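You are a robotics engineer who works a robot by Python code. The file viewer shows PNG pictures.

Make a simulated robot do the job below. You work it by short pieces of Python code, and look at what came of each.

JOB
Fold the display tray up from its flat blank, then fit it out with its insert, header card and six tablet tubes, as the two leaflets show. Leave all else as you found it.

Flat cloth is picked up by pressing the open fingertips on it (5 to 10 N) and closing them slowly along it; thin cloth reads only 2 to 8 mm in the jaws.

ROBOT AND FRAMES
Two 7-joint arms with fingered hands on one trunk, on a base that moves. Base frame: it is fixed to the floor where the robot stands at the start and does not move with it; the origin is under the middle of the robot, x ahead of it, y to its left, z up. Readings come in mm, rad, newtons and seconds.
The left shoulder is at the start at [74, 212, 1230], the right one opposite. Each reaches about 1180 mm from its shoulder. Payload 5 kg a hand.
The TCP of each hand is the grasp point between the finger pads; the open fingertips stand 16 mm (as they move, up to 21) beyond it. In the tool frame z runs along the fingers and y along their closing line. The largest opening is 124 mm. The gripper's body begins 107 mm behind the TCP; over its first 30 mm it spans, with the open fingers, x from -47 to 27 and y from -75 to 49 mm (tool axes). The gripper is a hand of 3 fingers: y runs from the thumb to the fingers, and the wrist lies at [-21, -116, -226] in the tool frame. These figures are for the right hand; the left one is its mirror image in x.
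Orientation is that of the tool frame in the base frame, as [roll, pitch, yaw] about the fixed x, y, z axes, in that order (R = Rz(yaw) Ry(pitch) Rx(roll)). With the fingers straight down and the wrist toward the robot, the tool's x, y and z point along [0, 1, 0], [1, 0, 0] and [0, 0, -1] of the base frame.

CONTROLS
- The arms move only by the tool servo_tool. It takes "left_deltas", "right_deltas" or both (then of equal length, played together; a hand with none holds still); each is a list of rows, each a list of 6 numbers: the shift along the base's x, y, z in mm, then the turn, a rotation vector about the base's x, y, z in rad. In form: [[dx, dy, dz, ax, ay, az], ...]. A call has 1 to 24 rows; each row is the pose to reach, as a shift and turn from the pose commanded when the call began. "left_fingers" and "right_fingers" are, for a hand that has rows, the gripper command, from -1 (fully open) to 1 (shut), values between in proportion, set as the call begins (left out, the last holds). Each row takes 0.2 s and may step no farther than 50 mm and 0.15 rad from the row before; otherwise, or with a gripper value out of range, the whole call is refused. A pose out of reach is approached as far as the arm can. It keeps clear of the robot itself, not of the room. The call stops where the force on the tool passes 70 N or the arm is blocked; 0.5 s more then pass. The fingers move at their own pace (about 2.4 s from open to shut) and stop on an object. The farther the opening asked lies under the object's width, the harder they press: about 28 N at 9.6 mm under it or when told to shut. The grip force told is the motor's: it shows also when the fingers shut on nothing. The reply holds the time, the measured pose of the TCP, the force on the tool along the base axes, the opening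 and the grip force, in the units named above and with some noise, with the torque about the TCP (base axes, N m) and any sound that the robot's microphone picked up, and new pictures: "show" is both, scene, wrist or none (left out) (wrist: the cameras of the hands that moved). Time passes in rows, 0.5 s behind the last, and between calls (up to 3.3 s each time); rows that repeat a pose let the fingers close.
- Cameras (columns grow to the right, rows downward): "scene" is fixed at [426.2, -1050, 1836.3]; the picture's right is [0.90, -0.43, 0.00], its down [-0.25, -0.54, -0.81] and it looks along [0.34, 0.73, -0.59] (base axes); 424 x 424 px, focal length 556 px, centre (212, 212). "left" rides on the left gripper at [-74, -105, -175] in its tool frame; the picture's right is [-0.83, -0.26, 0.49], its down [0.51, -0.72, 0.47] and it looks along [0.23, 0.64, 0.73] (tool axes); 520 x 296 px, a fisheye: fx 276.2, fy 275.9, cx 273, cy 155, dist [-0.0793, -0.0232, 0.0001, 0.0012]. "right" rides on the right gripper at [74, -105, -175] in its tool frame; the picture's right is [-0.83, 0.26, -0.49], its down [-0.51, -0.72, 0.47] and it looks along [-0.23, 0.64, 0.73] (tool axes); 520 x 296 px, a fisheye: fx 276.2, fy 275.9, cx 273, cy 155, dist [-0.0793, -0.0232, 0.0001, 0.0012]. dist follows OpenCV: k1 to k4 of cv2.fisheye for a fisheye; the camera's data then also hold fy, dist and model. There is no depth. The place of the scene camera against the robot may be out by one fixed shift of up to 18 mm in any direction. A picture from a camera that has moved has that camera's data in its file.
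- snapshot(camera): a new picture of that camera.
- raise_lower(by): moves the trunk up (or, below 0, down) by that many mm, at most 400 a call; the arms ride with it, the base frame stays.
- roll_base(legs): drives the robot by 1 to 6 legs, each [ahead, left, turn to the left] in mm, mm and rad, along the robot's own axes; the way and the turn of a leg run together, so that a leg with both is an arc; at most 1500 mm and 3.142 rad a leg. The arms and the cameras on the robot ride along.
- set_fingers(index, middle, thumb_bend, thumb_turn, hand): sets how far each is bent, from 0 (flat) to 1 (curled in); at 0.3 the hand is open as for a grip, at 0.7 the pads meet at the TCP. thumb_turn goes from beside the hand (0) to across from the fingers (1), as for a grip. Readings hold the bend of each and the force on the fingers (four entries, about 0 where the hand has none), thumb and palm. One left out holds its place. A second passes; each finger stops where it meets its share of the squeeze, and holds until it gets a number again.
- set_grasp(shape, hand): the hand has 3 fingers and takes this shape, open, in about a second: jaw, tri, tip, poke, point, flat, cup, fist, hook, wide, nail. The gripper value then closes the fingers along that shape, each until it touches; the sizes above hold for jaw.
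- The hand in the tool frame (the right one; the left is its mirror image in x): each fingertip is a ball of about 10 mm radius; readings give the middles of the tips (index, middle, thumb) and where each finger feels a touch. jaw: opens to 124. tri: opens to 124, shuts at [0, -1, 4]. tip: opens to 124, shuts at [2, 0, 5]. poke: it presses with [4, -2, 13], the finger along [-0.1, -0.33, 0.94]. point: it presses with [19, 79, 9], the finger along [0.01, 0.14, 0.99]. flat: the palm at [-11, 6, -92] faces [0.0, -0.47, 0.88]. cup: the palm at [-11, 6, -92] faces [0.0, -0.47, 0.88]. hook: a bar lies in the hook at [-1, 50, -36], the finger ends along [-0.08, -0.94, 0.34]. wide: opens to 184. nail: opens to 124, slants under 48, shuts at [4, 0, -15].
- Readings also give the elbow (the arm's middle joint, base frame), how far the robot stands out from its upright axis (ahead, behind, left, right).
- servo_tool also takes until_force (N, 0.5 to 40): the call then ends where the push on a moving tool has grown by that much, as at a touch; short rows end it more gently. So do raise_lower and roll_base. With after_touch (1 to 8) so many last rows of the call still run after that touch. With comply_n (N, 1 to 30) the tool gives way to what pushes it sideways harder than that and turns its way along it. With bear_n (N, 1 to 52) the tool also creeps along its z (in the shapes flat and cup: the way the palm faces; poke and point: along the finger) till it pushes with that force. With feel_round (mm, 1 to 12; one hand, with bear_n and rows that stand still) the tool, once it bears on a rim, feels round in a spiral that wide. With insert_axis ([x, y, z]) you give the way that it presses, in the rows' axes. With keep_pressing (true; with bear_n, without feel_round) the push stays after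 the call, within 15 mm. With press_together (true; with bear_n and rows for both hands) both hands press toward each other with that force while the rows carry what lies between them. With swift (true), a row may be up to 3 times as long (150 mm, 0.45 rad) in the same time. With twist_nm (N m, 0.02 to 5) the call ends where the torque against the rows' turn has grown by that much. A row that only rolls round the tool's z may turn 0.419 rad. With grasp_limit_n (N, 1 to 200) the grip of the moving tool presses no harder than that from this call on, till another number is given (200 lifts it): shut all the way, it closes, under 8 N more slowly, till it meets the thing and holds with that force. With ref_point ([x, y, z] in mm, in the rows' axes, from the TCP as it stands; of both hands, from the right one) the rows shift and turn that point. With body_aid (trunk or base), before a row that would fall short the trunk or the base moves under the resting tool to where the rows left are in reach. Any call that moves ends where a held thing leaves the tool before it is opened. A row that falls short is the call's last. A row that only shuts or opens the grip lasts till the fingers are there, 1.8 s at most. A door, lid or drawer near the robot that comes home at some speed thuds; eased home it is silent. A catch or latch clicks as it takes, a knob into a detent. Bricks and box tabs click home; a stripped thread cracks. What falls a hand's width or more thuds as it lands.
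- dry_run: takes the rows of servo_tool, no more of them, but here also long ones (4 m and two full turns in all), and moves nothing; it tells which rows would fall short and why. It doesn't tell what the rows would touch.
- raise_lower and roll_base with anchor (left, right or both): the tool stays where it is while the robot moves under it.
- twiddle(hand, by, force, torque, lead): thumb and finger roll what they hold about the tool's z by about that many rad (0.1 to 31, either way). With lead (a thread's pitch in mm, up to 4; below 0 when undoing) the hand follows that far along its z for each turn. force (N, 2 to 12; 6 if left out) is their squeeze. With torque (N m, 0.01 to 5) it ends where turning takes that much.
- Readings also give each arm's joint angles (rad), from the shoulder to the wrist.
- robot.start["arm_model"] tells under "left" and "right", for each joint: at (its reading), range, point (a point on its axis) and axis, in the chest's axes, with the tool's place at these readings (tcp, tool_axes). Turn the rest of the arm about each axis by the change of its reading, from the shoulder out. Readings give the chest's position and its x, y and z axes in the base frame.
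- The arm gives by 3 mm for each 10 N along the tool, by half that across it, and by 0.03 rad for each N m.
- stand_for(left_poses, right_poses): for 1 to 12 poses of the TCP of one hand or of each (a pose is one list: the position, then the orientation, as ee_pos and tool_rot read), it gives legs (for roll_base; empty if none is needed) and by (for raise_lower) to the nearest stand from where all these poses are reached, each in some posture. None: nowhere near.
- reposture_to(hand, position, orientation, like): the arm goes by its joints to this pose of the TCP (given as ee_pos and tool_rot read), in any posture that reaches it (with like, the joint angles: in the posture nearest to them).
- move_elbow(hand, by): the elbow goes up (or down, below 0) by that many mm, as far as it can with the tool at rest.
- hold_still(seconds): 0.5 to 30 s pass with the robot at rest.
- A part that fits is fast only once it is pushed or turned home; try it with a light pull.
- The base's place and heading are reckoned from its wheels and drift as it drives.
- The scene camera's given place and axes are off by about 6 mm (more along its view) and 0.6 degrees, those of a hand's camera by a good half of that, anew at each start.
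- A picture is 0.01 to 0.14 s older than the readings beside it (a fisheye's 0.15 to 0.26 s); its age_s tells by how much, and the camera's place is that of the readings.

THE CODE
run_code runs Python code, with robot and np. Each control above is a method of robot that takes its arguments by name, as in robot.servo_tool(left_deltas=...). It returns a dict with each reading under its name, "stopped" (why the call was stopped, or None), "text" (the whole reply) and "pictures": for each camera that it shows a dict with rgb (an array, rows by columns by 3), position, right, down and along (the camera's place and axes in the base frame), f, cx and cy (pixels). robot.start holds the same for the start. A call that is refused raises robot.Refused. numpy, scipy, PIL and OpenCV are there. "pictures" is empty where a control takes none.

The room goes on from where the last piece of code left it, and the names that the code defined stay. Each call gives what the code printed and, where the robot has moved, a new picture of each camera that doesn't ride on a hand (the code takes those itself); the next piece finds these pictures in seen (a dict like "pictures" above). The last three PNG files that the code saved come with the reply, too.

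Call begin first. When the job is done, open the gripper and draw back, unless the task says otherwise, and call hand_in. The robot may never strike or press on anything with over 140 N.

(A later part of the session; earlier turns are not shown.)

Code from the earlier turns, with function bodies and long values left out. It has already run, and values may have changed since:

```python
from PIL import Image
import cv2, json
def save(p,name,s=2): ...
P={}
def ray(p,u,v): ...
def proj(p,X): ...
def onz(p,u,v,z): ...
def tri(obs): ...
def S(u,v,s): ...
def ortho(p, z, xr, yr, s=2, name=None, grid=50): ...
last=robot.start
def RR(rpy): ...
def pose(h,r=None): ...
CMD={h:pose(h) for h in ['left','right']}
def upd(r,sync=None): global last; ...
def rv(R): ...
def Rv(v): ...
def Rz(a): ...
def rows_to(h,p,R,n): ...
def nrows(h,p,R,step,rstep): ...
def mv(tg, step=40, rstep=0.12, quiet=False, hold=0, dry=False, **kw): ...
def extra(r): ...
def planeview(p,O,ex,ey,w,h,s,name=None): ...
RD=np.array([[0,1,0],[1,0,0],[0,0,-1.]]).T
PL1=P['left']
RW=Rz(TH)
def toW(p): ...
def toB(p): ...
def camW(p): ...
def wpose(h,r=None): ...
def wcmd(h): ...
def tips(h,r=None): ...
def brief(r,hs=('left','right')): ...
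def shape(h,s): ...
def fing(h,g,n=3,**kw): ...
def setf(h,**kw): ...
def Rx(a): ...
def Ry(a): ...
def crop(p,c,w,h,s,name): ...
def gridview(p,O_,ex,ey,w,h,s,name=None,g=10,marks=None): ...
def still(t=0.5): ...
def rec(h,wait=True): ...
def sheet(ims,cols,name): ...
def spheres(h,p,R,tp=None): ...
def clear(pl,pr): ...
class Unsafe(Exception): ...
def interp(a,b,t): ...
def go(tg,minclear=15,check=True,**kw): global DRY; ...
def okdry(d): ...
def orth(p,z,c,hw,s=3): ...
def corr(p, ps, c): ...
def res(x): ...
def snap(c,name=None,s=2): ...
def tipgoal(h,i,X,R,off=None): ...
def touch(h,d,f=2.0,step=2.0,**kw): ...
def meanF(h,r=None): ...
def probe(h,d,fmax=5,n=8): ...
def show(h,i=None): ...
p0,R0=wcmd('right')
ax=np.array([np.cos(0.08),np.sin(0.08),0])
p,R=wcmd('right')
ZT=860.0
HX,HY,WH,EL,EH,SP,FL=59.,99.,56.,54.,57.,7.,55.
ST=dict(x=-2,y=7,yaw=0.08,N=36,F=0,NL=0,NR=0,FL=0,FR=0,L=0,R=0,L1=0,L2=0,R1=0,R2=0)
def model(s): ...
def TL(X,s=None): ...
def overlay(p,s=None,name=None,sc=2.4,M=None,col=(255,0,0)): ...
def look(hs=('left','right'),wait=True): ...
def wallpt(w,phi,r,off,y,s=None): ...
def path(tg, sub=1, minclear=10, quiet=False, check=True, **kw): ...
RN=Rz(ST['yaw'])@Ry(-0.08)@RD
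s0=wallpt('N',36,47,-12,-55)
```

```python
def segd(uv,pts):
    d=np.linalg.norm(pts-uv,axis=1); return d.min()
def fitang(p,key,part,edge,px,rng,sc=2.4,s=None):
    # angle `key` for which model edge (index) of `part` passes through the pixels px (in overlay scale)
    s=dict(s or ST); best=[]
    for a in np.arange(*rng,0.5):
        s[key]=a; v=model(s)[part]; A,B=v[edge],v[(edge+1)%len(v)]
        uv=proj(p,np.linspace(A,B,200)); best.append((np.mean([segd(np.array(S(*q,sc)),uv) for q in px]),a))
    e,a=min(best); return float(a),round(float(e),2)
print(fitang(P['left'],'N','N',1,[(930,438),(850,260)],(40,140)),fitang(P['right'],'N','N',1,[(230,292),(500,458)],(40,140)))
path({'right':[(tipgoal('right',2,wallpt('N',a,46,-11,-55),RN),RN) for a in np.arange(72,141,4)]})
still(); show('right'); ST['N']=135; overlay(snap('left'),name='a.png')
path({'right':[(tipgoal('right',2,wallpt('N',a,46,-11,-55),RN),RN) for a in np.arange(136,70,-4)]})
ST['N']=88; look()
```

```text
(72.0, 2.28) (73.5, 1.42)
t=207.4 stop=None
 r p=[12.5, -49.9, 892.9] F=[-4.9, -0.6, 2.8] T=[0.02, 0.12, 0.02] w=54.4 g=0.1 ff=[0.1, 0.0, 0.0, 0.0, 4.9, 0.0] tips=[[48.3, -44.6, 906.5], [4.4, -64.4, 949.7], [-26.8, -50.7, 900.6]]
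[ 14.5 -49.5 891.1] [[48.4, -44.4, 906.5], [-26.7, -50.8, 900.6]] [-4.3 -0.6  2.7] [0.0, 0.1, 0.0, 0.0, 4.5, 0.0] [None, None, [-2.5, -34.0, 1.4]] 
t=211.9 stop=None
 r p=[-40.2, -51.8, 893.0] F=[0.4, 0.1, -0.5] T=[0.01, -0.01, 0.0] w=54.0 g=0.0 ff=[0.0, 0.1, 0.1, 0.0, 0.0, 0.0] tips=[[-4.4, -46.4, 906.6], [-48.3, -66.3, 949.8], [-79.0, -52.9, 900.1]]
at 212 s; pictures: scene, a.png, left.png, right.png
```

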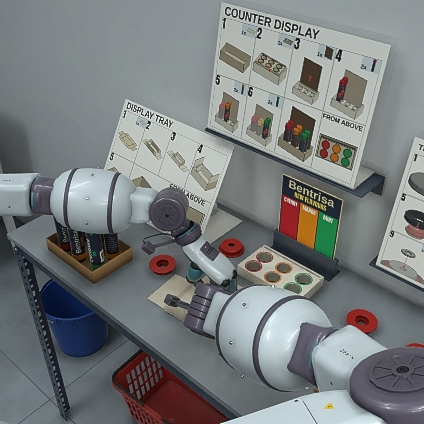

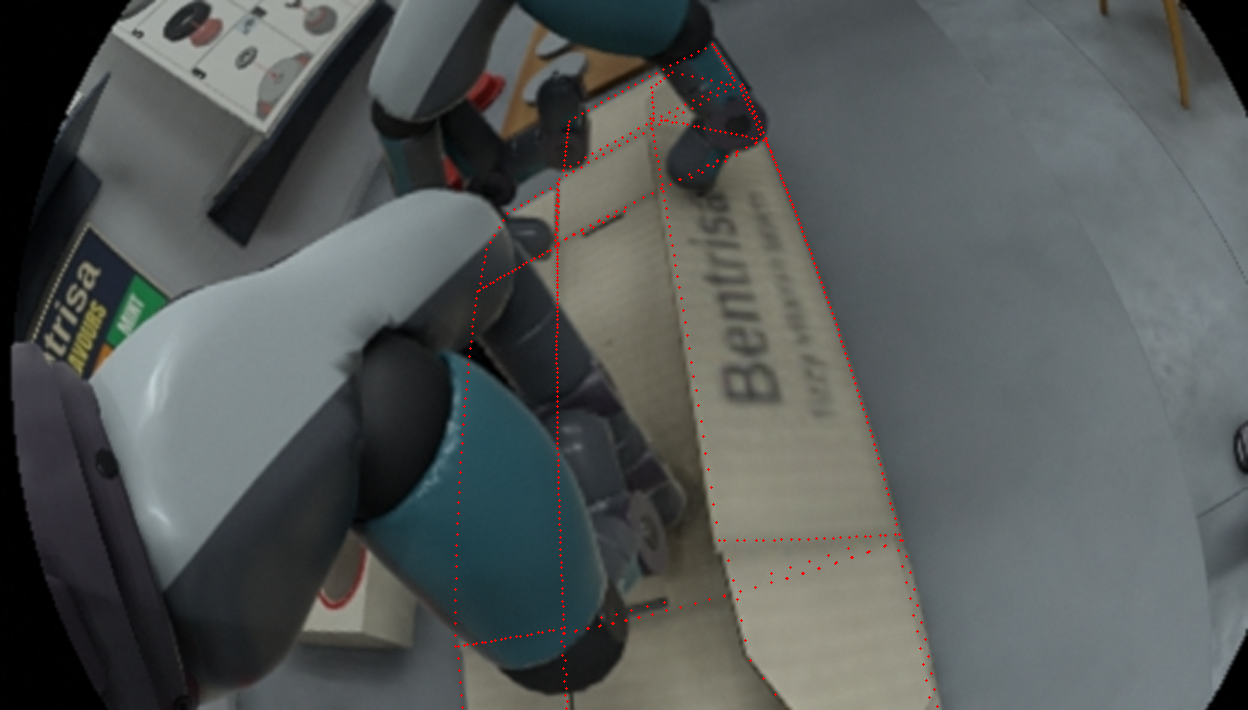

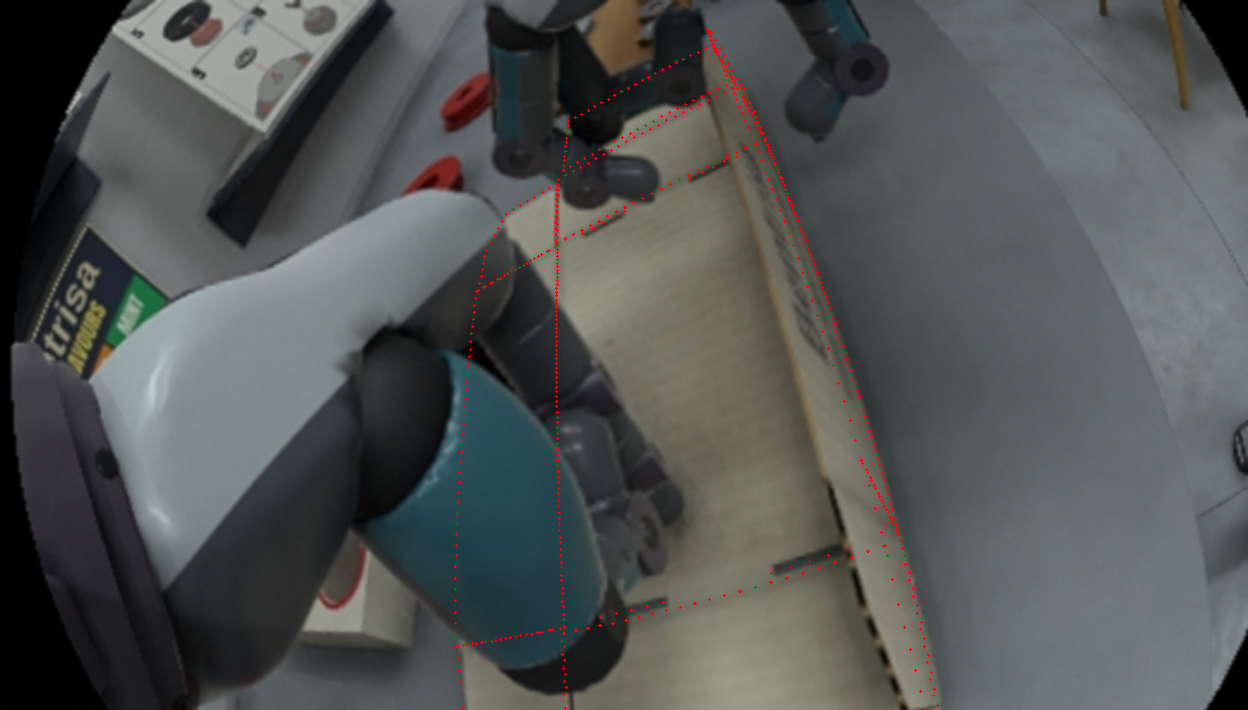

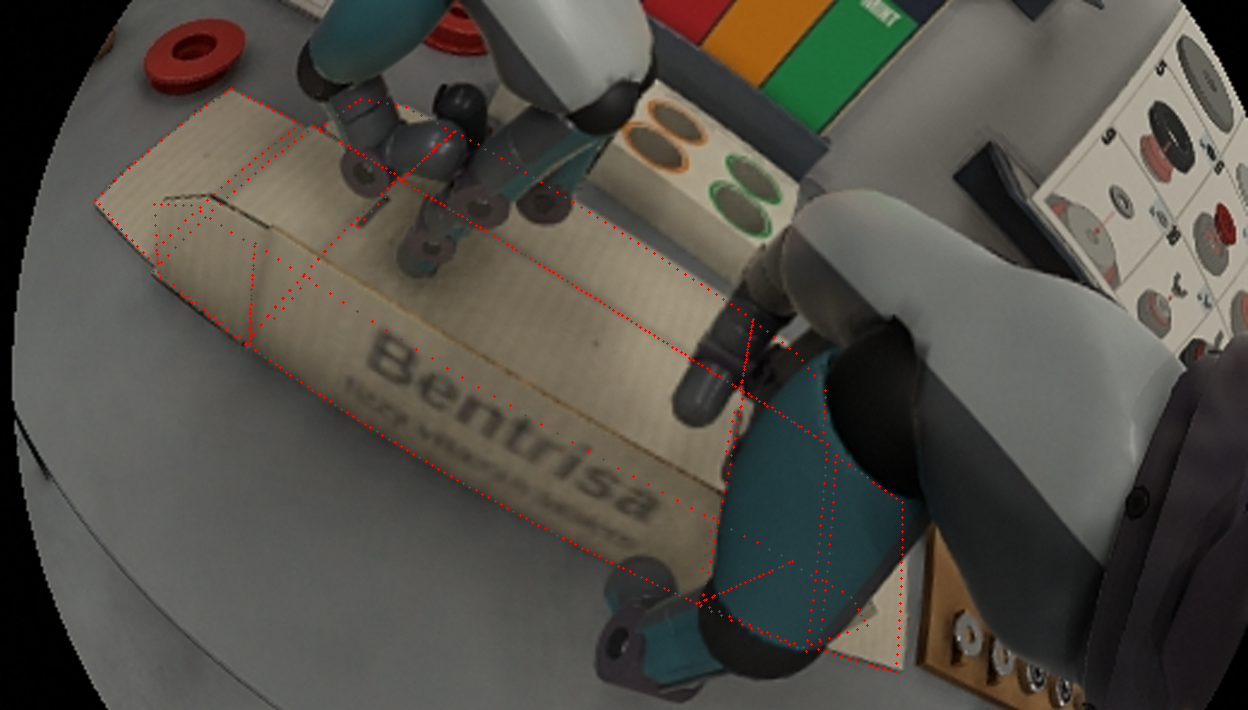

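```python
print(fitang(P['left'],'N','N',1,[(826,480),(760,280)],(40,140)),fitang(P['right'],'N','N',1,[(275,228),(560,392)],(40,140)))
ST['N']=98
def rel(h,d,R=None,**kw):
    p,R0=wcmd(h); return go({h:(p+np.array(d,float),R)},**kw)
rel('left',[0,0,20],step=4,quiet=True)
rel('left',[0,20,70],step=15,quiet=True)
rel('left',[-10,90,20],step=20,quiet=True)
rel('right',[10,0,70],step=15,quiet=True)
shape('right','jaw'); fing('right',0.3,6); print(last['right_fingertips'])
RJ=Rz(ST['yaw'])@RD
g=wallpt('N',94,42,0,0)+[0,0,4.5]
go({'right':(g+[0,0,50],RJ)},quiet=True)
go({'right':(g,RJ)},step=8,until_force=4)
look()
```

```text
(98.5, 2.93) (102.0, 2.49)
[[8.3, 32.2, 4.8], [-16.1, 32.1, 5.0], [-0.2, -32.6, 3.2]]
t=226.1 stop=None
 r p=[-58.0, 3.0, 908.3] F=[-0.1, -0.4, -0.3] T=[-0.02, -0.01, -0.02] w=44.3 g=0.1 ff=[0.1, 0.0, 0.0, 0.1, 0.1, 0.0] tips=[[-26.7, 14.2, 903.5], [-24.6, -10.1, 903.3], [-90.5, -0.1, 905.1]]
at 227 s; pictures: scene, left.png, right.png
```

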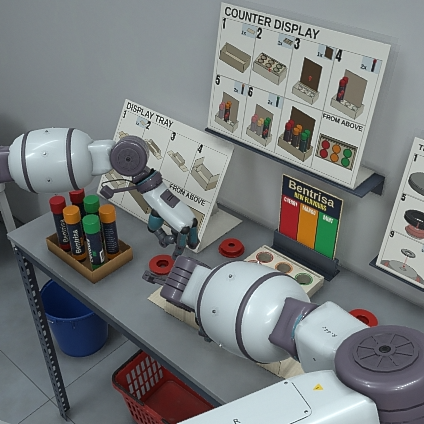

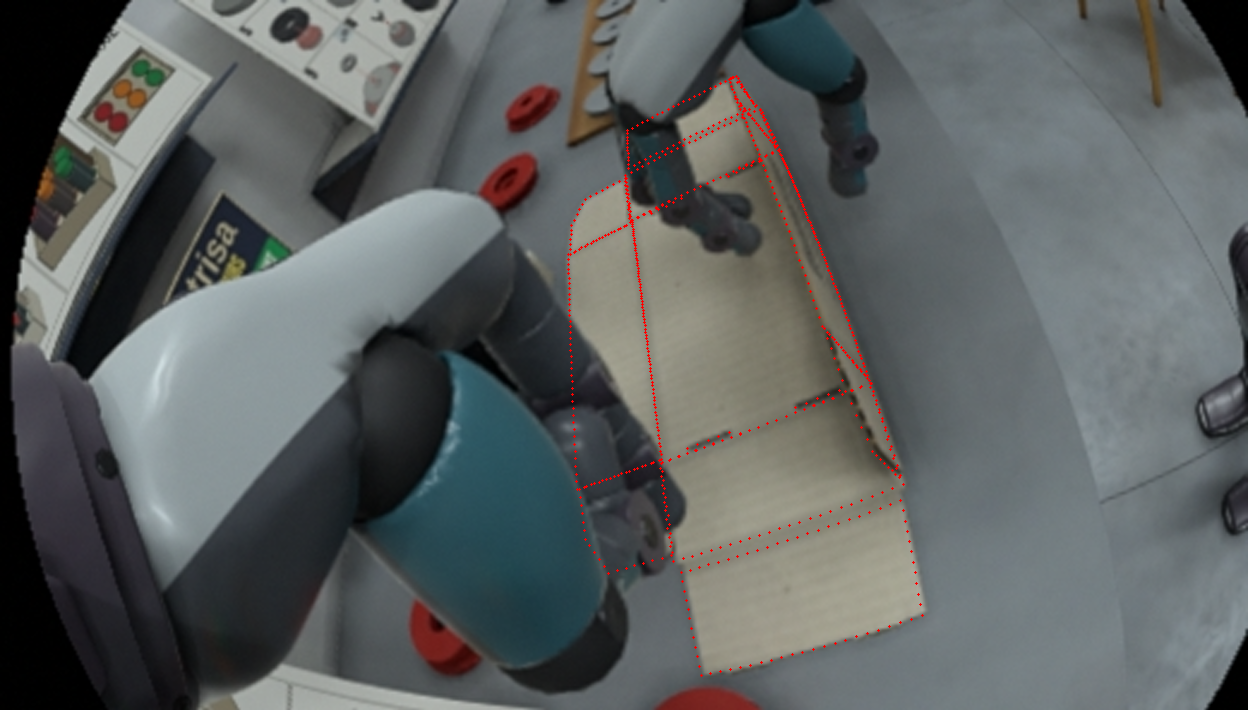

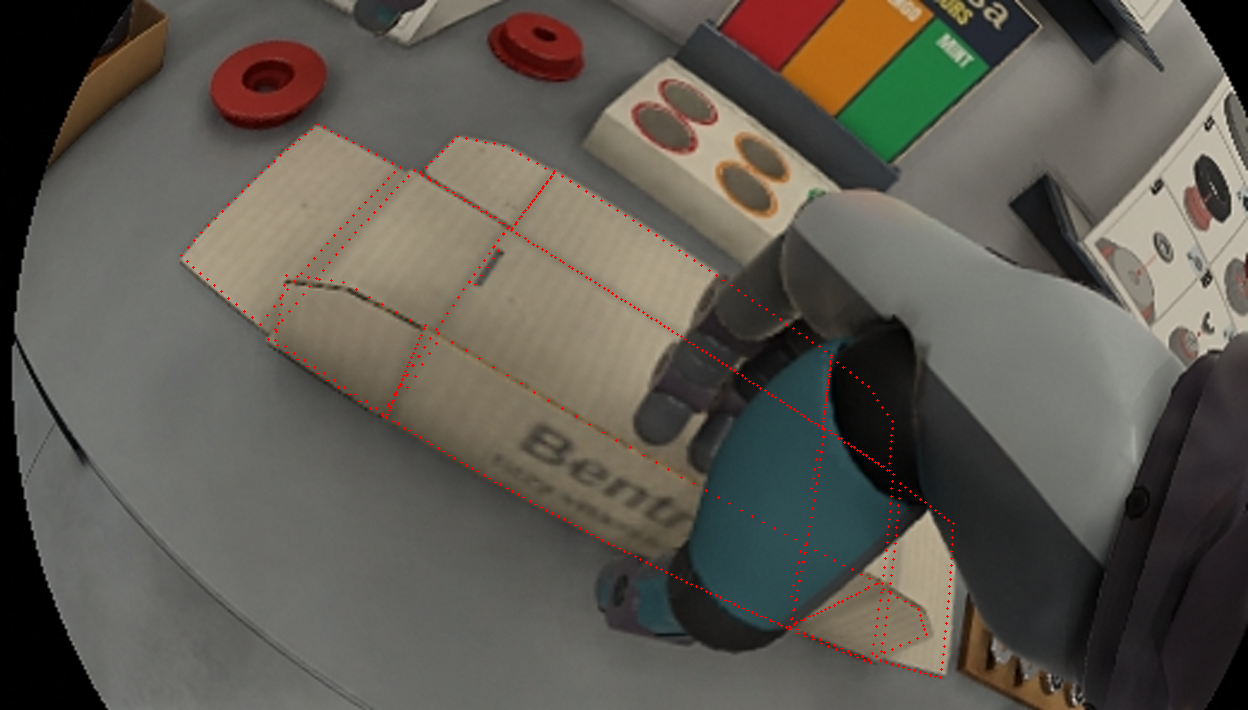

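```python
r=fing('right',1.0,8,grasp_limit_n=6); brief(r,['right'])
p,R=wcmd('right')
def carry(h,s0,s1,dz=0,**kw):
    p,R=wcmd(h); dR=Rz(s1[2]-s0[2]); c0=np.array([s0[0],s0[1],0]); c1=np.array([s1[0],s1[1],0])
    return go({h:(dR@(p-c0)+c1+[0,0,dz],dR@R)},**kw)
carry('right',(1,7,0.09),(-55,7,0),step=5,rstep=0.02)
carry('right',(-55,7,0),(-55,25,0),step=5)
r=fing('right',0.3,6)
rel('right',[0,0,50],step=10,quiet=True); rel('right',[40,-130,40],quiet=True)
ST.update(x=-55,y=25,yaw=0); look()
```

```text
t=230.0 stop=None
 r p=[-58.1, 2.9, 908.4] F=[-0.4, 0.1, -0.1] T=[0.03, -0.0, 0.01] w=0.3 g=6.0 ff=[4.1, 1.2, 0.1, 0.0, 5.2, 0.0] tips=[[-54.2, 10.6, 903.5], [-47.5, -12.6, 904.5], [-70.5, 2.1, 904.3]]
t=232.9 stop=None
 r p=[-113.4, 9.0, 907.5] F=[0.9, -0.6, 0.3] T=[0.04, 0.02, 0.01] w=0.3 g=6.1 ff=[4.5, 1.7, 0.1, 0.0, 6.3, 0.1] tips=[[-108.9, 16.2, 902.6], [-105.9, -7.6, 903.6], [-125.4, 7.7, 905.1]]
t=234.0 stop=None
 r p=[-113.1, 26.9, 907.7] F=[0.6, -0.7, 0.0] T=[-0.02, -0.0, 0.0] w=0.3 g=6.6 ff=[4.4, 1.1, 0.0, 0.1, 5.6, 0.1] tips=[[-108.5, 34.2, 902.8], [-103.9, 12.0, 903.6], [-125.9, 26.4, 905.2]]
at 240 s; pictures: scene, left.png, right.png
```

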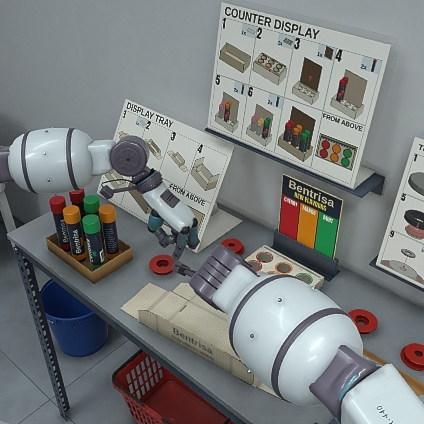

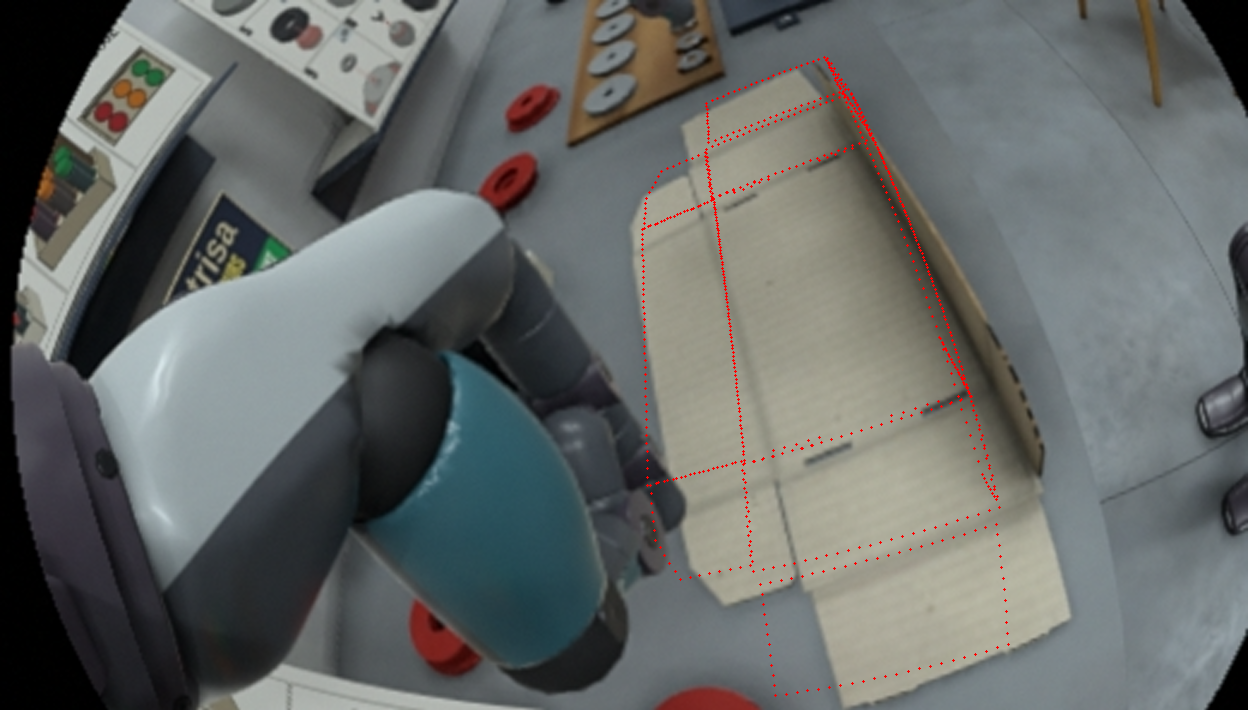

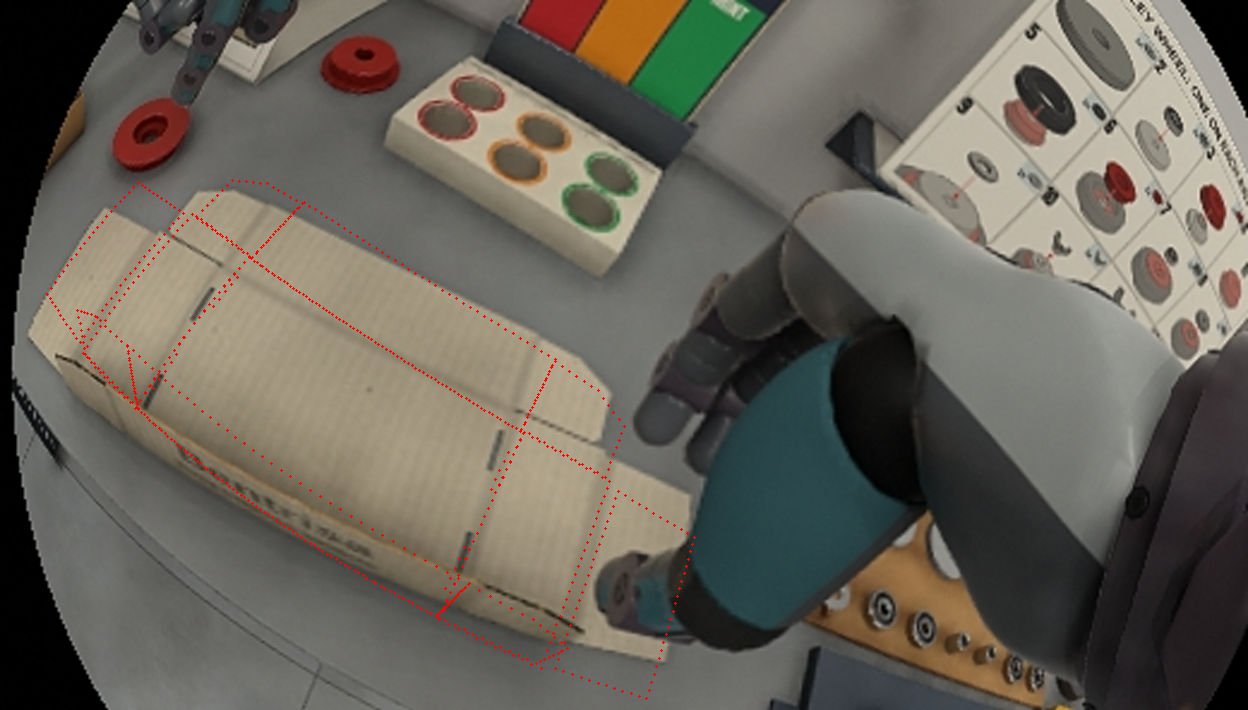

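```python
from scipy.ndimage import map_coordinates, gaussian_filter
from scipy.optimize import minimize
def gray(p,sig=0.6): return gaussian_filter(p['rgb'].astype(float).mean(2),sig)
def samp(g,p,X):
    uv=proj(p,X); return map_coordinates(g,[uv[...,1],uv[...,0]],order=1,mode='constant',cval=np.nan)
def fitslots(p,s=None,rng=(14,14,0.12),slots=((1,1),(1,-1),(-1,1),(-1,-1))):
    s=s or ST; g=gray(p)
    xs=np.linspace(19.5,42.3,8)
    C=np.array([[[sx*x,sy*96,0] for x in xs] for sx,sy in slots],float)
    E=np.array([[[sx*x,sy*96,0] for x in (14.5,16,46,47.5)] for sx,sy in slots],float)
    def sc(q):
        R=Rz(q[2]); c=np.array([q[0],q[1],ZT+2]); f=lambda X:samp(g,p,X@R.T+c)
        a=f(C); b=np.minimum(f(C+[0,4.5,0]),f(C-[0,4.5,0])); e=f(E)
        v=np.clip(np.nan_to_num((b-a)/(b+1)),-0.1,0.35).mean(1); w=np.clip(np.nan_to_num((e.mean(1)-a.mean(1))/(e.mean(1)+1)),-0.1,0.35)
        return v+np.where(v>0.05,w*0.5,0)
    best=max(((sc(q).sum(),q) for q in ((s['x']+a,s['y']+b,s['yaw']+c) for a in np.arange(-rng[0],rng[0]+.1,3.5) for b in np.arange(-rng[1],rng[1]+.1,1.5) for c in np.arange(-rng[2],rng[2]+.001,0.03))),key=lambda t:t[0])
    q0=np.array(best[1]); o=minimize(lambda z:-sc(q0+z*[1,1,0.01]).sum(),np.zeros(3),method='Nelder-Mead',options=dict(initial_simplex=np.r_[np.zeros((1,3)),np.eye(3)*1.5]))
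    q=q0+o.x*[1,1,0.01]; return q.round(3),sc(q).round(2)
ST.update(x=-56,y=30,yaw=0.1)
a=fitslots(P['left']); b=fitslots(P['right']); print(a,b)
q=(a[0]+b[0])/2; ST.update(x=q[0],y=q[1],yaw=q[2]); ST['N']=95
overlay(P['left'],name='a.png'); overlay(P['right'],name='b.png');
```

```text
(array([-58.142,  31.945,   0.127]), array([0.43, 0.27, 0.44, 0.3 ])) (array([-57.663,  27.889,   0.128]), array([0.45, 0.42, 0.46, 0.4 ]))
at 240 s; pictures: a.png, b.png
```

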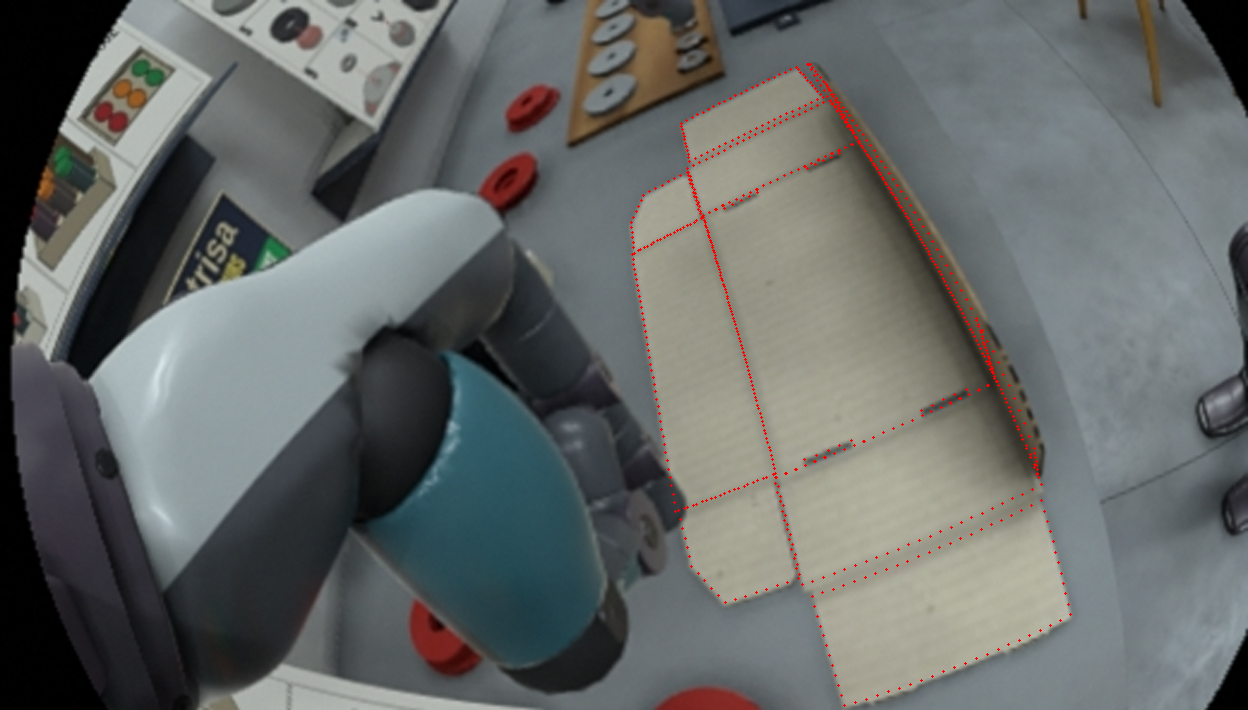

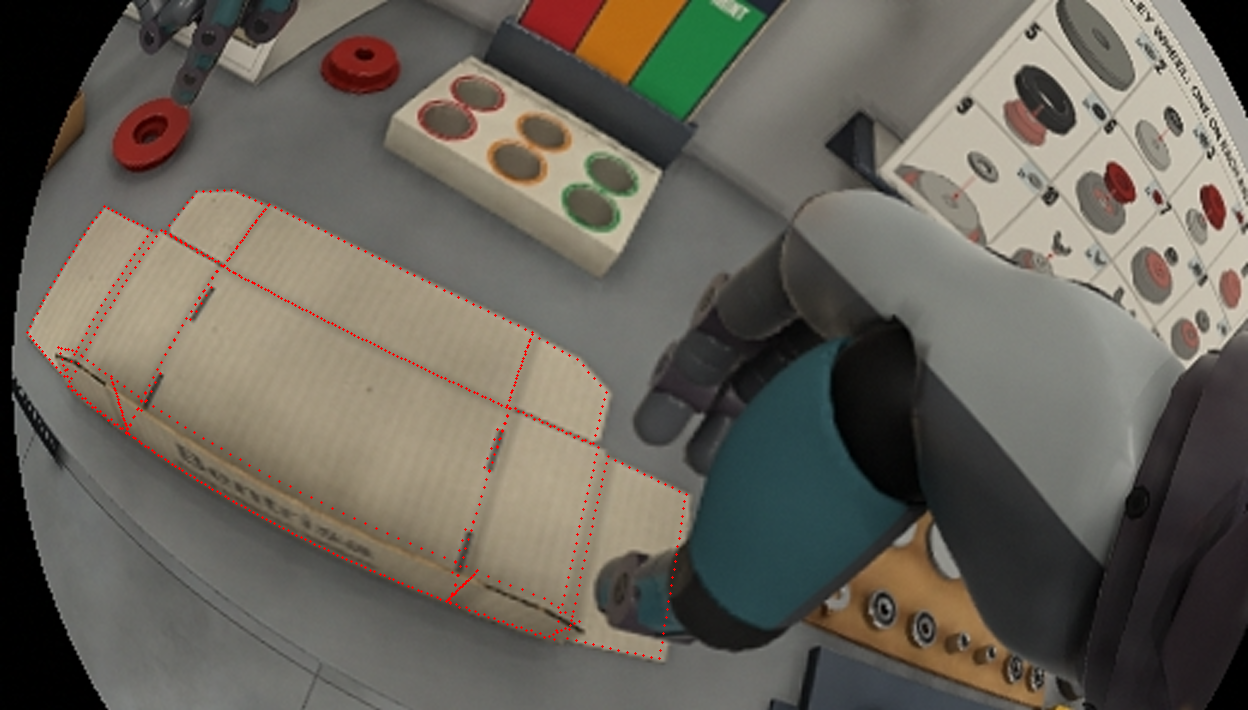

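```python
ST['N']=91
ps=snap('scene'); crop(ps,(95,235),130,130,8,'a.png')
pl=camW(PL1)
for nm,a,b in [('red',(75.5,192),(838,540)),('green',(91.5,200),(946,482))]:
    print(nm,tri([(ps,*a),(pl,*S(*b,2))]))
go({'right':([-40,-200,1060],Rz(-0.3)@RD)},quiet=True); still()
p=snap('right','b.png'); ortho(p,862,(-200,200),(-520,-120),2.2,'c.png');
```

```text
red (array([ -36.4,  508.6, 1021.9]), array([7.1, 7.1]))
green (array([ -33.7,  446.1, 1023.4]), array([8.5, 8.5]))
at 243 s; pictures: scene, a.png, b.png, c.png
```

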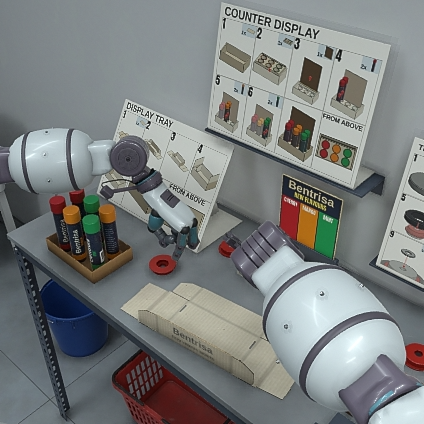

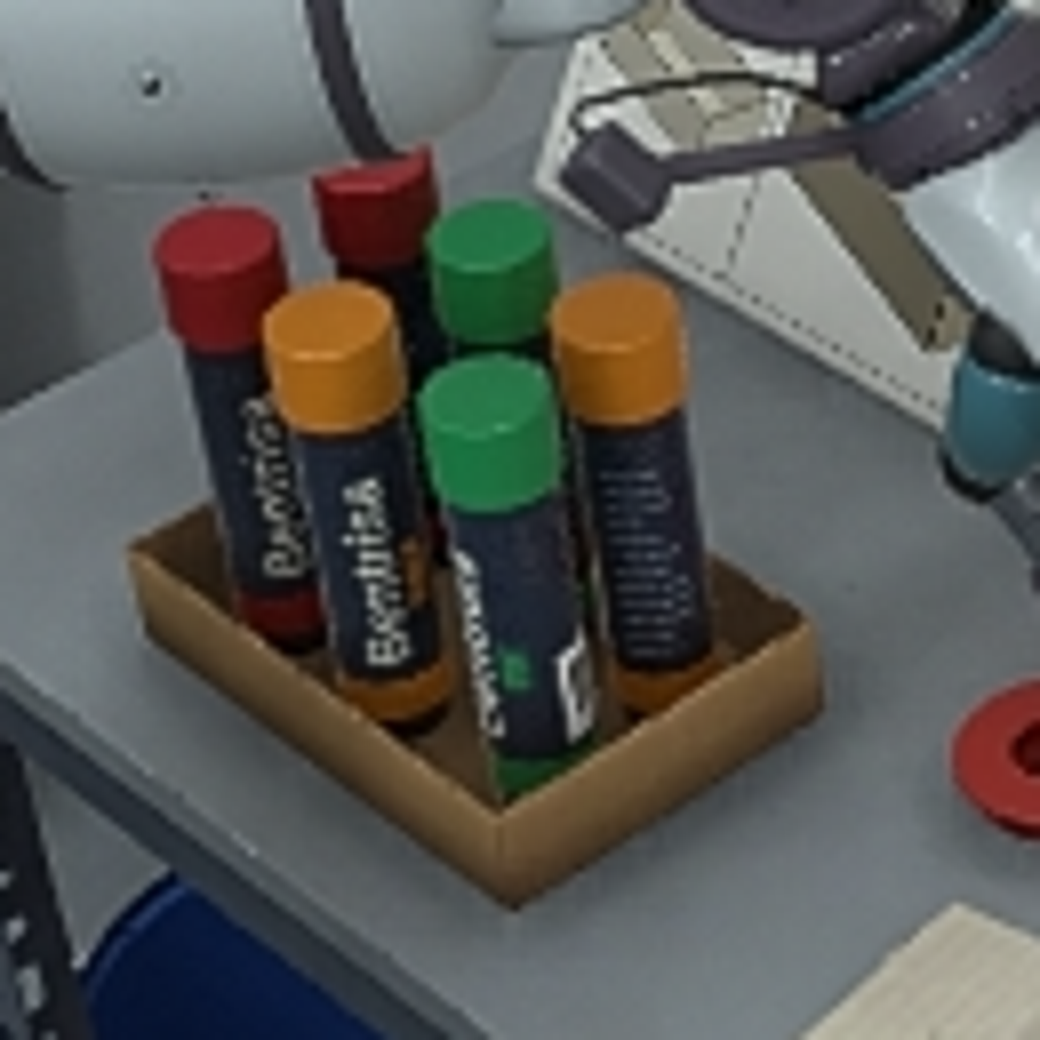

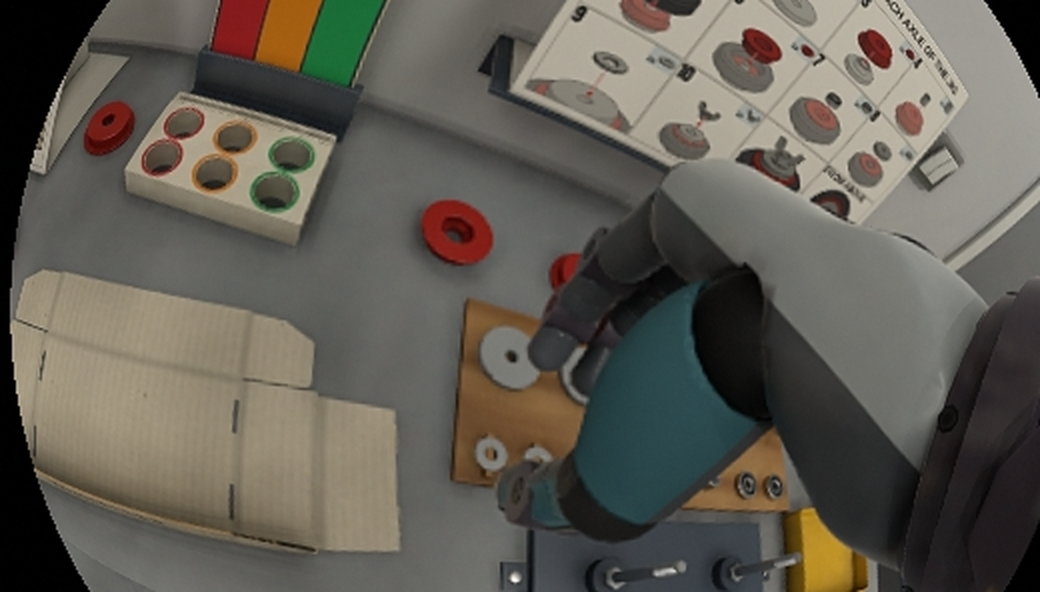

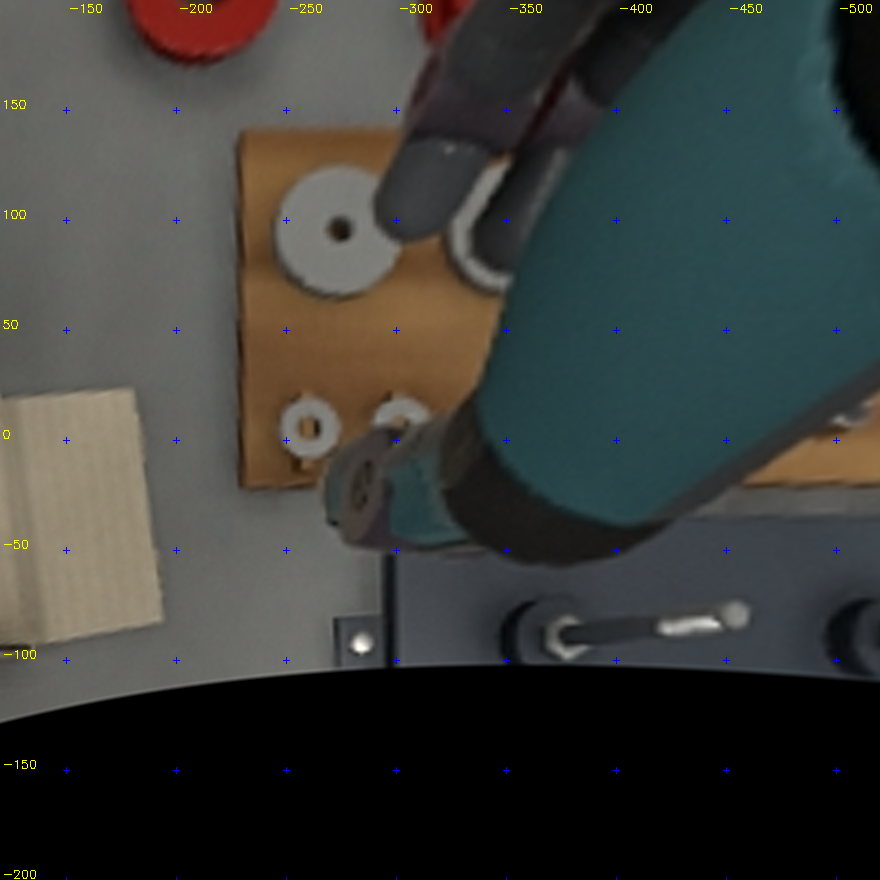

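```python
OBST={'tubes':([-125,365,860],[-15,535,1022]),'jig':([-100,-560,860],[-80,-350,985]),'leaf_lo':([135,245,860],[330,680,960]),'leaf_mid':([190,245,960],[330,680,1045]),'leaf_hi':([235,245,1045],[330,680,1135]),'header':([275,-75,860],[330,115,1090]),'shelf':([230,-130,1130],[350,330,1450]),'wall':([335,-900,0],[500,900,2000]),'leaf3':([230,-750,980],[350,-270,1330])}
def obst(h,p,R,elb=None):
    L=spheres(h,p,R); w=L[2][1]; e=toW(last[h+'_elbow']) if elb is None else elb
    u=(e-w)/np.linalg.norm(e-w)
    L+=[('fore%d'%d,w+u*d,r) for d,r in ((70,65),(130,78),(200,70),(280,55),(350,60))]
    return min((float(np.linalg.norm(c-np.clip(c,lo,hi))-r),n,k) for n,c,r in L for k,(lo,hi) in OBST.items())
_go=go
def go(tg,minobs=8,**kw):
    for h,v in tg.items():
        c=wcmd(h); e=(np.array(c[0] if v[0] is None else v[0],float),c[1] if v[1] is None else v[1])
        os_=[obst(h,*interp(c,e,t)) for t in np.linspace(0,1,7)]
        if min(os_)[0]<min(minobs,os_[0][0]-1): raise Unsafe('obstacle %s %s'%(h,min(os_)))
    return _go(tg,**kw)
print(obst('left',*wcmd('left')),obst('right',*wcmd('right')))
shape('right','nail'); fing('right',0.17,6); print(last['right_fingertips'])
RL=Rz(ST['yaw'])@Rx(-0.2)@Rz(-1.45)@RD
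hp=TL([0,72,0]); print(hp)
go({'left':(tipgoal('left',0,hp+[0,0,90],RL),RL)},quiet=True)
go({'left':(tipgoal('left',0,hp+[0,0,18],RL),RL)},step=12,quiet=True)
probe('left',[0,0,-2],22,12)
print(obst('left',*wcmd('left')))
RF=Rz(ST['yaw'])@Ry(0.08)@RD
e=TL([115+18,-45,0]); pr=tipgoal('right',0,e+[0,0,18],RF)
print(clear(wcmd('left'),(pr,RF)),clear(wcmd('left'),(pr+[-90,-10,35],RF)))
```

```text
(93.10417929059099, 'fore130', 'tubes') (146.33307012975527, 'tip1', 'jig')
[[2.5, 34.1, -11.7], [-13.1, -4.2, -57.7], [2.3, -36.1, -13.0]]
[-67.05764815 101.33256737 861.        ]
Traceback (most recent call last):
  File "code32", line 21, in <module>
    probe('left',[0,0,-2],22,12)
    ~~~~~^^^^^^^^^^^^^^^^^^^^^^^
  File "code18", line 6, in probe
    p,R=wcmd(h); go({h:(p+d,None)},quiet=True,check=False); still()
                 ~~^^^^^^^^^^^^^^^^^^^^^^^^^^^^^^^^^^^^^^^
  File "code32", line 13, in go
    if min(os_)[0]<min(minobs,os_[0][0]-1): raise Unsafe('obstacle %s %s'%(h,min(os_)))
                                            ^^^^^^^^^^^^^^^^^^^^^^^^^^^^^^^^^^^^^^^^^^^
Unsafe: obstacle left (-0.436491767474692, 'fore130', 'tubes')
at 249 s; pictures: scene
```

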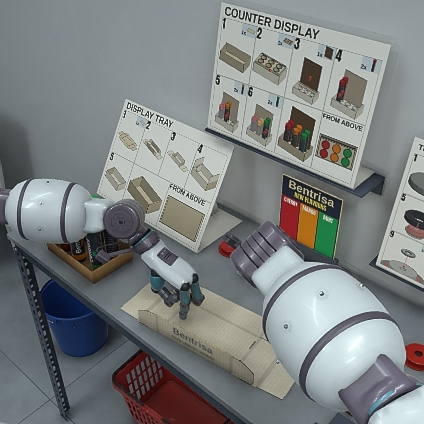

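```python
print(toW(last['left_elbow']),last['left_joint angles'],wcmd('left')[0])
r=upd(robot.move_elbow(hand='left',by=150)); print(toW(last['left_elbow']),last['left_joint angles'],extra(r),obst('left',*wcmd('left')))
ps=snap('scene'); im=np.ascontiguousarray(cv2.resize(ps['rgb'],None,fx=3,fy=3,interpolation=cv2.INTER_CUBIC))
for h in CMD:
    L=spheres(h,*wpose(h)); w=L[2][1]; e=toW(last[h+'_elbow']); u=(e-w)/np.linalg.norm(e-w)
    L+=[('fore%d'%d,w+u*d,r) for d,r in ((70,65),(130,78),(200,70),(280,55),(350,60))]
    for n,c,r_ in L:
        uv=proj(ps,c)*3+1; cv2.circle(im,(int(uv[0]),int(uv[1])),int(3*r_*ps['f']/((c-ps['position'])@ps['along'])),(255,0,0),1)
Image.fromarray(im).save('a.png')
```

```text
[-371.40037764  593.74593851 1115.6       ] [1.749, 0.951, -1.426, 1.874, 1.815, -0.768, -0.609] [-62.77418878 103.94913402 882.76769887]
[-335.39936497  571.82044907 1266.8       ] [2.318, 0.873, -2.164, 1.878, 2.34, -0.436, -0.93]  (37.72529735444812, 'fore70', 'tubes')
at 252 s; pictures: scene, a.png
```

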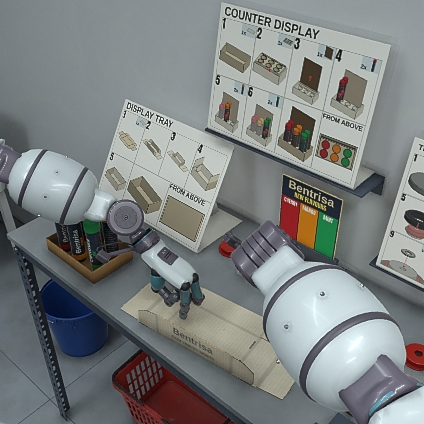

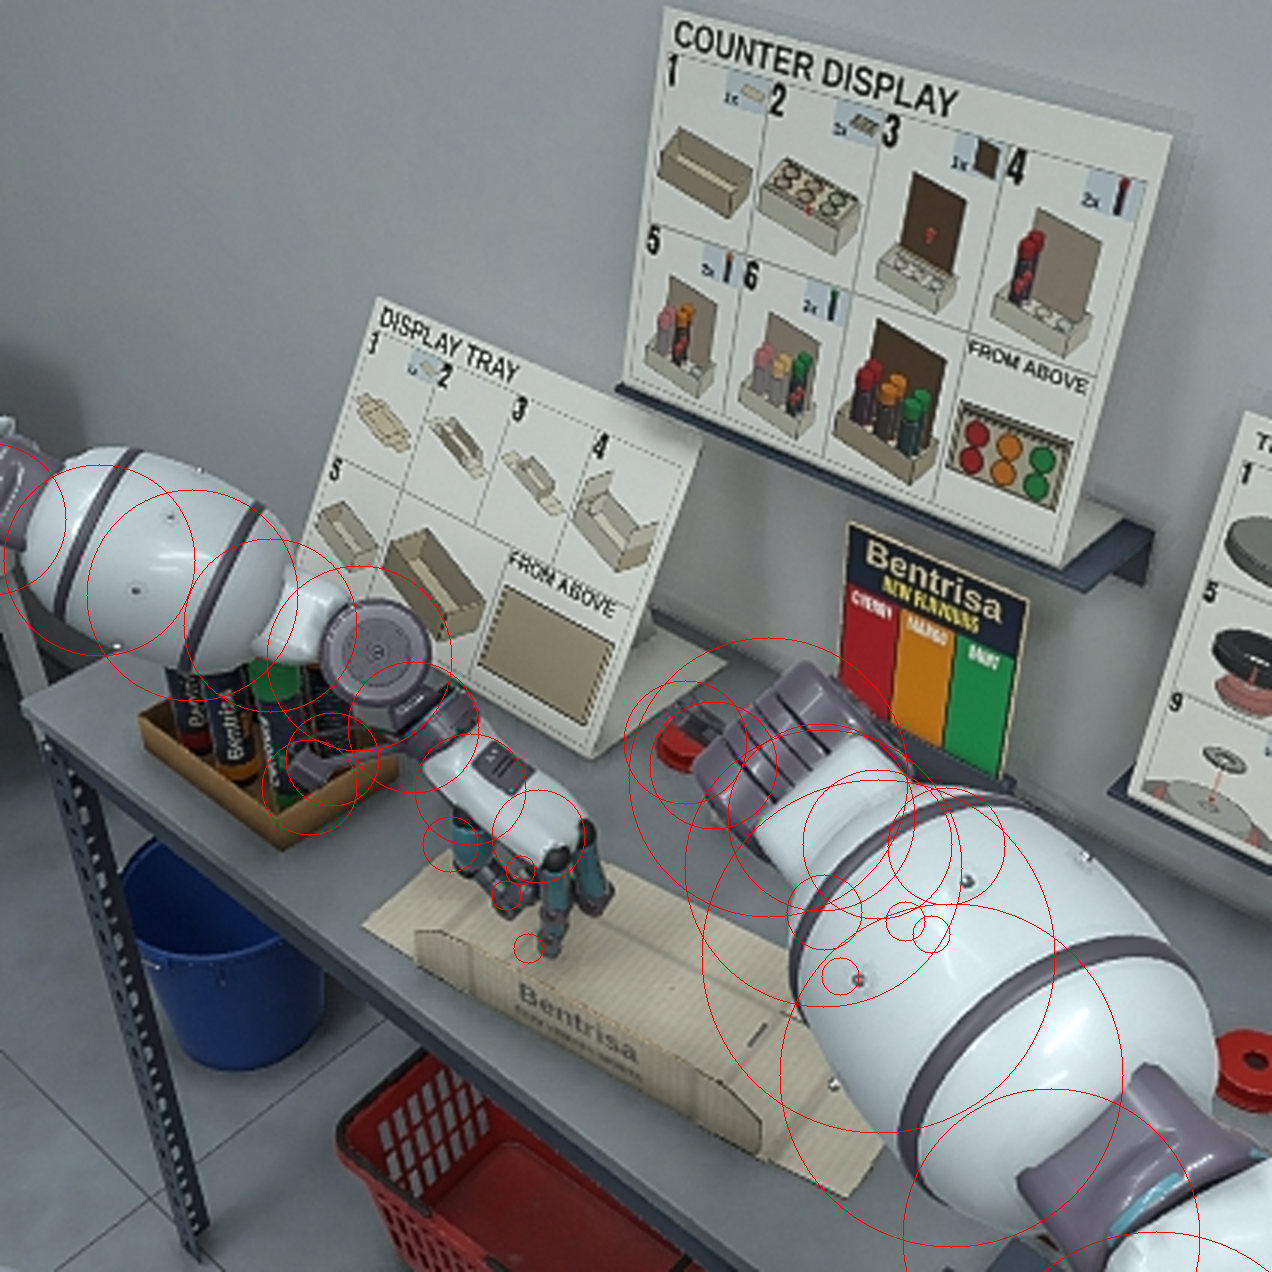

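```python
def spheres(h,p,R,tp=None):
    m=1 if h=='right' else -1
    L=[('cam',[74*m,-105,-178],28),('cam2',[40*m,-100,-180],25),('wrist',[-21*m,-116,-226],58),('w2',[-15*m,-75,-175],45),('palm',[-10*m,-30,-130],42),('kn',[-8*m,20,-100],36),('th',[0,-55,-80],22)]
    out=[(n,p+R@np.array(c,float),r) for n,c,r in L]
    tp=np.array(last[h+'_fingertips']) if tp is None else tp
    for i,t in enumerate(tp): out.append(('tip%d'%i,p+R@t,12))
    return out
def obst(h,p,R,elb=None):
    L=spheres(h,p,R); w=L[2][1]; e=toW(last[h+'_elbow']) if elb is None else elb
    u=(e-w)/np.linalg.norm(e-w)
    L+=[('fore%d'%d,w+u*d,r) for d,r in ((70,48),(130,70),(190,78),(260,65),(350,60))]
    return min((float(np.linalg.norm(c-np.clip(c,lo,hi))-r),n,k) for n,c,r in L for k,(lo,hi) in OBST.items())
probe('left',[0,0,-2],22,12)
print(obst('left',*wcmd('left')),toW(last['left_elbow']))
RF=Rz(ST['yaw'])@Ry(0.08)@RD
e=TL([115+18,-45,0]); pr=tipgoal('right',0,e+[0,0,18],RF)
print(clear(wcmd('left'),(pr,RF)),clear(wcmd('left'),(pr+[-90,-10,35],RF)))
go({'right':(pr+[0,-20,70],RF)},quiet=True)
go({'right':(pr,RF)},step=10)
probe('right',[0,0,-1],3,10)
look()
```

```text
[-62.8 103.9 880.8] [-63.  105.3 882. ] [[-67.3, 102.7, 878.2], [-73.5, 117.4, 930.4]] [-0.3  0.3  0.1] [0.0, 0.0, 0.0, 0.0, 0.0, 0.0] None 
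[-62.8 103.9 878.8] [-61.9 104.6 880.2] [[-66.1, 102.0, 876.4], [-72.3, 116.8, 928.6]] [-0.1  0.4 -0. ] [0.0, 0.1, 0.0, 0.0, 0.0, 0.0] None 
[-62.8 103.9 876.8] [-62.1 103.9 878.7] [[-66.4, 101.3, 874.9], [-72.6, 116.2, 927.1]] [-0.2  0.1 -0.6] [0.0, 0.0, 0.0, 0.0, 0.1, 0.1] None 
[-62.8 103.9 874.8] [-62.6 105.  875.7] [[-65.6, 98.9, 871.6], [-73.1, 117.2, 924.1]] [-0.  -0.   0.6] [0.6, 0.0, 0.0, 0.1, 0.0, 0.0] [[-8.0, 7.5, 15.8], None, None] 
[-62.8 103.9 872.8] [-62.8 104.6 875.4] [[-65.9, 101.4, 872.2], [-73.4, 116.8, 923.8]] [0.3 0.2 4. ] [3.7, 0.0, 0.0, 0.1, 0.0, 0.1] [[-8.3, 6.0, 15.4], None, None] 
[-62.8 103.9 870.8] [-62.7 104.6 875.3] [[-65.8, 101.4, 872.1], [-73.3, 116.9, 923.7]] [0.6 0.4 6. ] [6.4, 0.0, 0.1, 0.0, 0.0, 0.0] [[-7.6, 6.1, 14.9], None, None] 
[-62.8 103.9 868.8] [-63.1 102.6 875.5] [[-67.4, 99.9, 872.3], [-73.8, 115.0, 923.8]] [ 1.4  1.5 12.2] [12.2, 0.0, 0.1, 0.1, 0.0, 0.1] [[-7.4, 5.1, 14.8], None, None] 
[-62.8 103.9 866.8] [-62.2 104.6 876. ] [[-66.5, 101.9, 872.8], [-72.2, 116.6, 924.4]] [ 1.5  1.1 16.2] [16.6, 0.1, 0.0, 0.0, 0.1, 0.1] [[-9.5, 4.6, 15.0], None, None] 
[-62.8 103.9 864.8] [-61.5 103.3 875.4] [[-66.5, 101.4, 871.9], [-71.7, 115.3, 923.8]] [ 0.8 -0.6 21. ] [20.2, 0.0, 0.0, 0.1, 0.0, 0.0] [[-8.4, 5.5, 15.4], None, None] 
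[-61.7 103.7 875.4] [-61.5 103.  875.8] [[-65.6, 100.0, 872.5], [-71.1, 115.4, 924.0]] [-0.8 -0.1 22.9] [22.7, 0.0, 0.0, 0.0, 0.0, 0.0] [[-8.4, 4.5, 14.7], None, None] 
(38.4692282255144, 'fore130', 'tubes') [-333.43552024  570.80885929 1256.6       ]
(np.float64(29.250753296566756), 'kn', 'cam') (np.float64(61.68727979134189), 'kn', 'kn')
Traceback (most recent call last):
  File "code34", line 20, in <module>
    go({'right':(pr,RF)},step=10)
    ~~^^^^^^^^^^^^^^^^^^^^^^^^^^^
  File "code32", line 14, in go
    return _go(tg,**kw)
  File "code12", line 28, in go
    if 'short' in d['text'] and not okdry(d): raise Unsafe(d['text'])
                                              ^^^^^^^^^^^^^^^^^^^^^^^
Unsafe: right hand would fall short: row 3 (row 3: joint 1, 2 at its end (1 is at the shoulder); short by 13.0 mm and 0.0 rad; another posture of the arm reaches the last pose; with body_aid the robot looks for a place from which the rows are in reach)
right fingertips at the last pose, as now bent (base frame): [[904.0, -242.0, 879.0], [881.0, -272.0, 927.0], [843.0, -277.0, 886.0]]
at 265 s; pictures: scene
```

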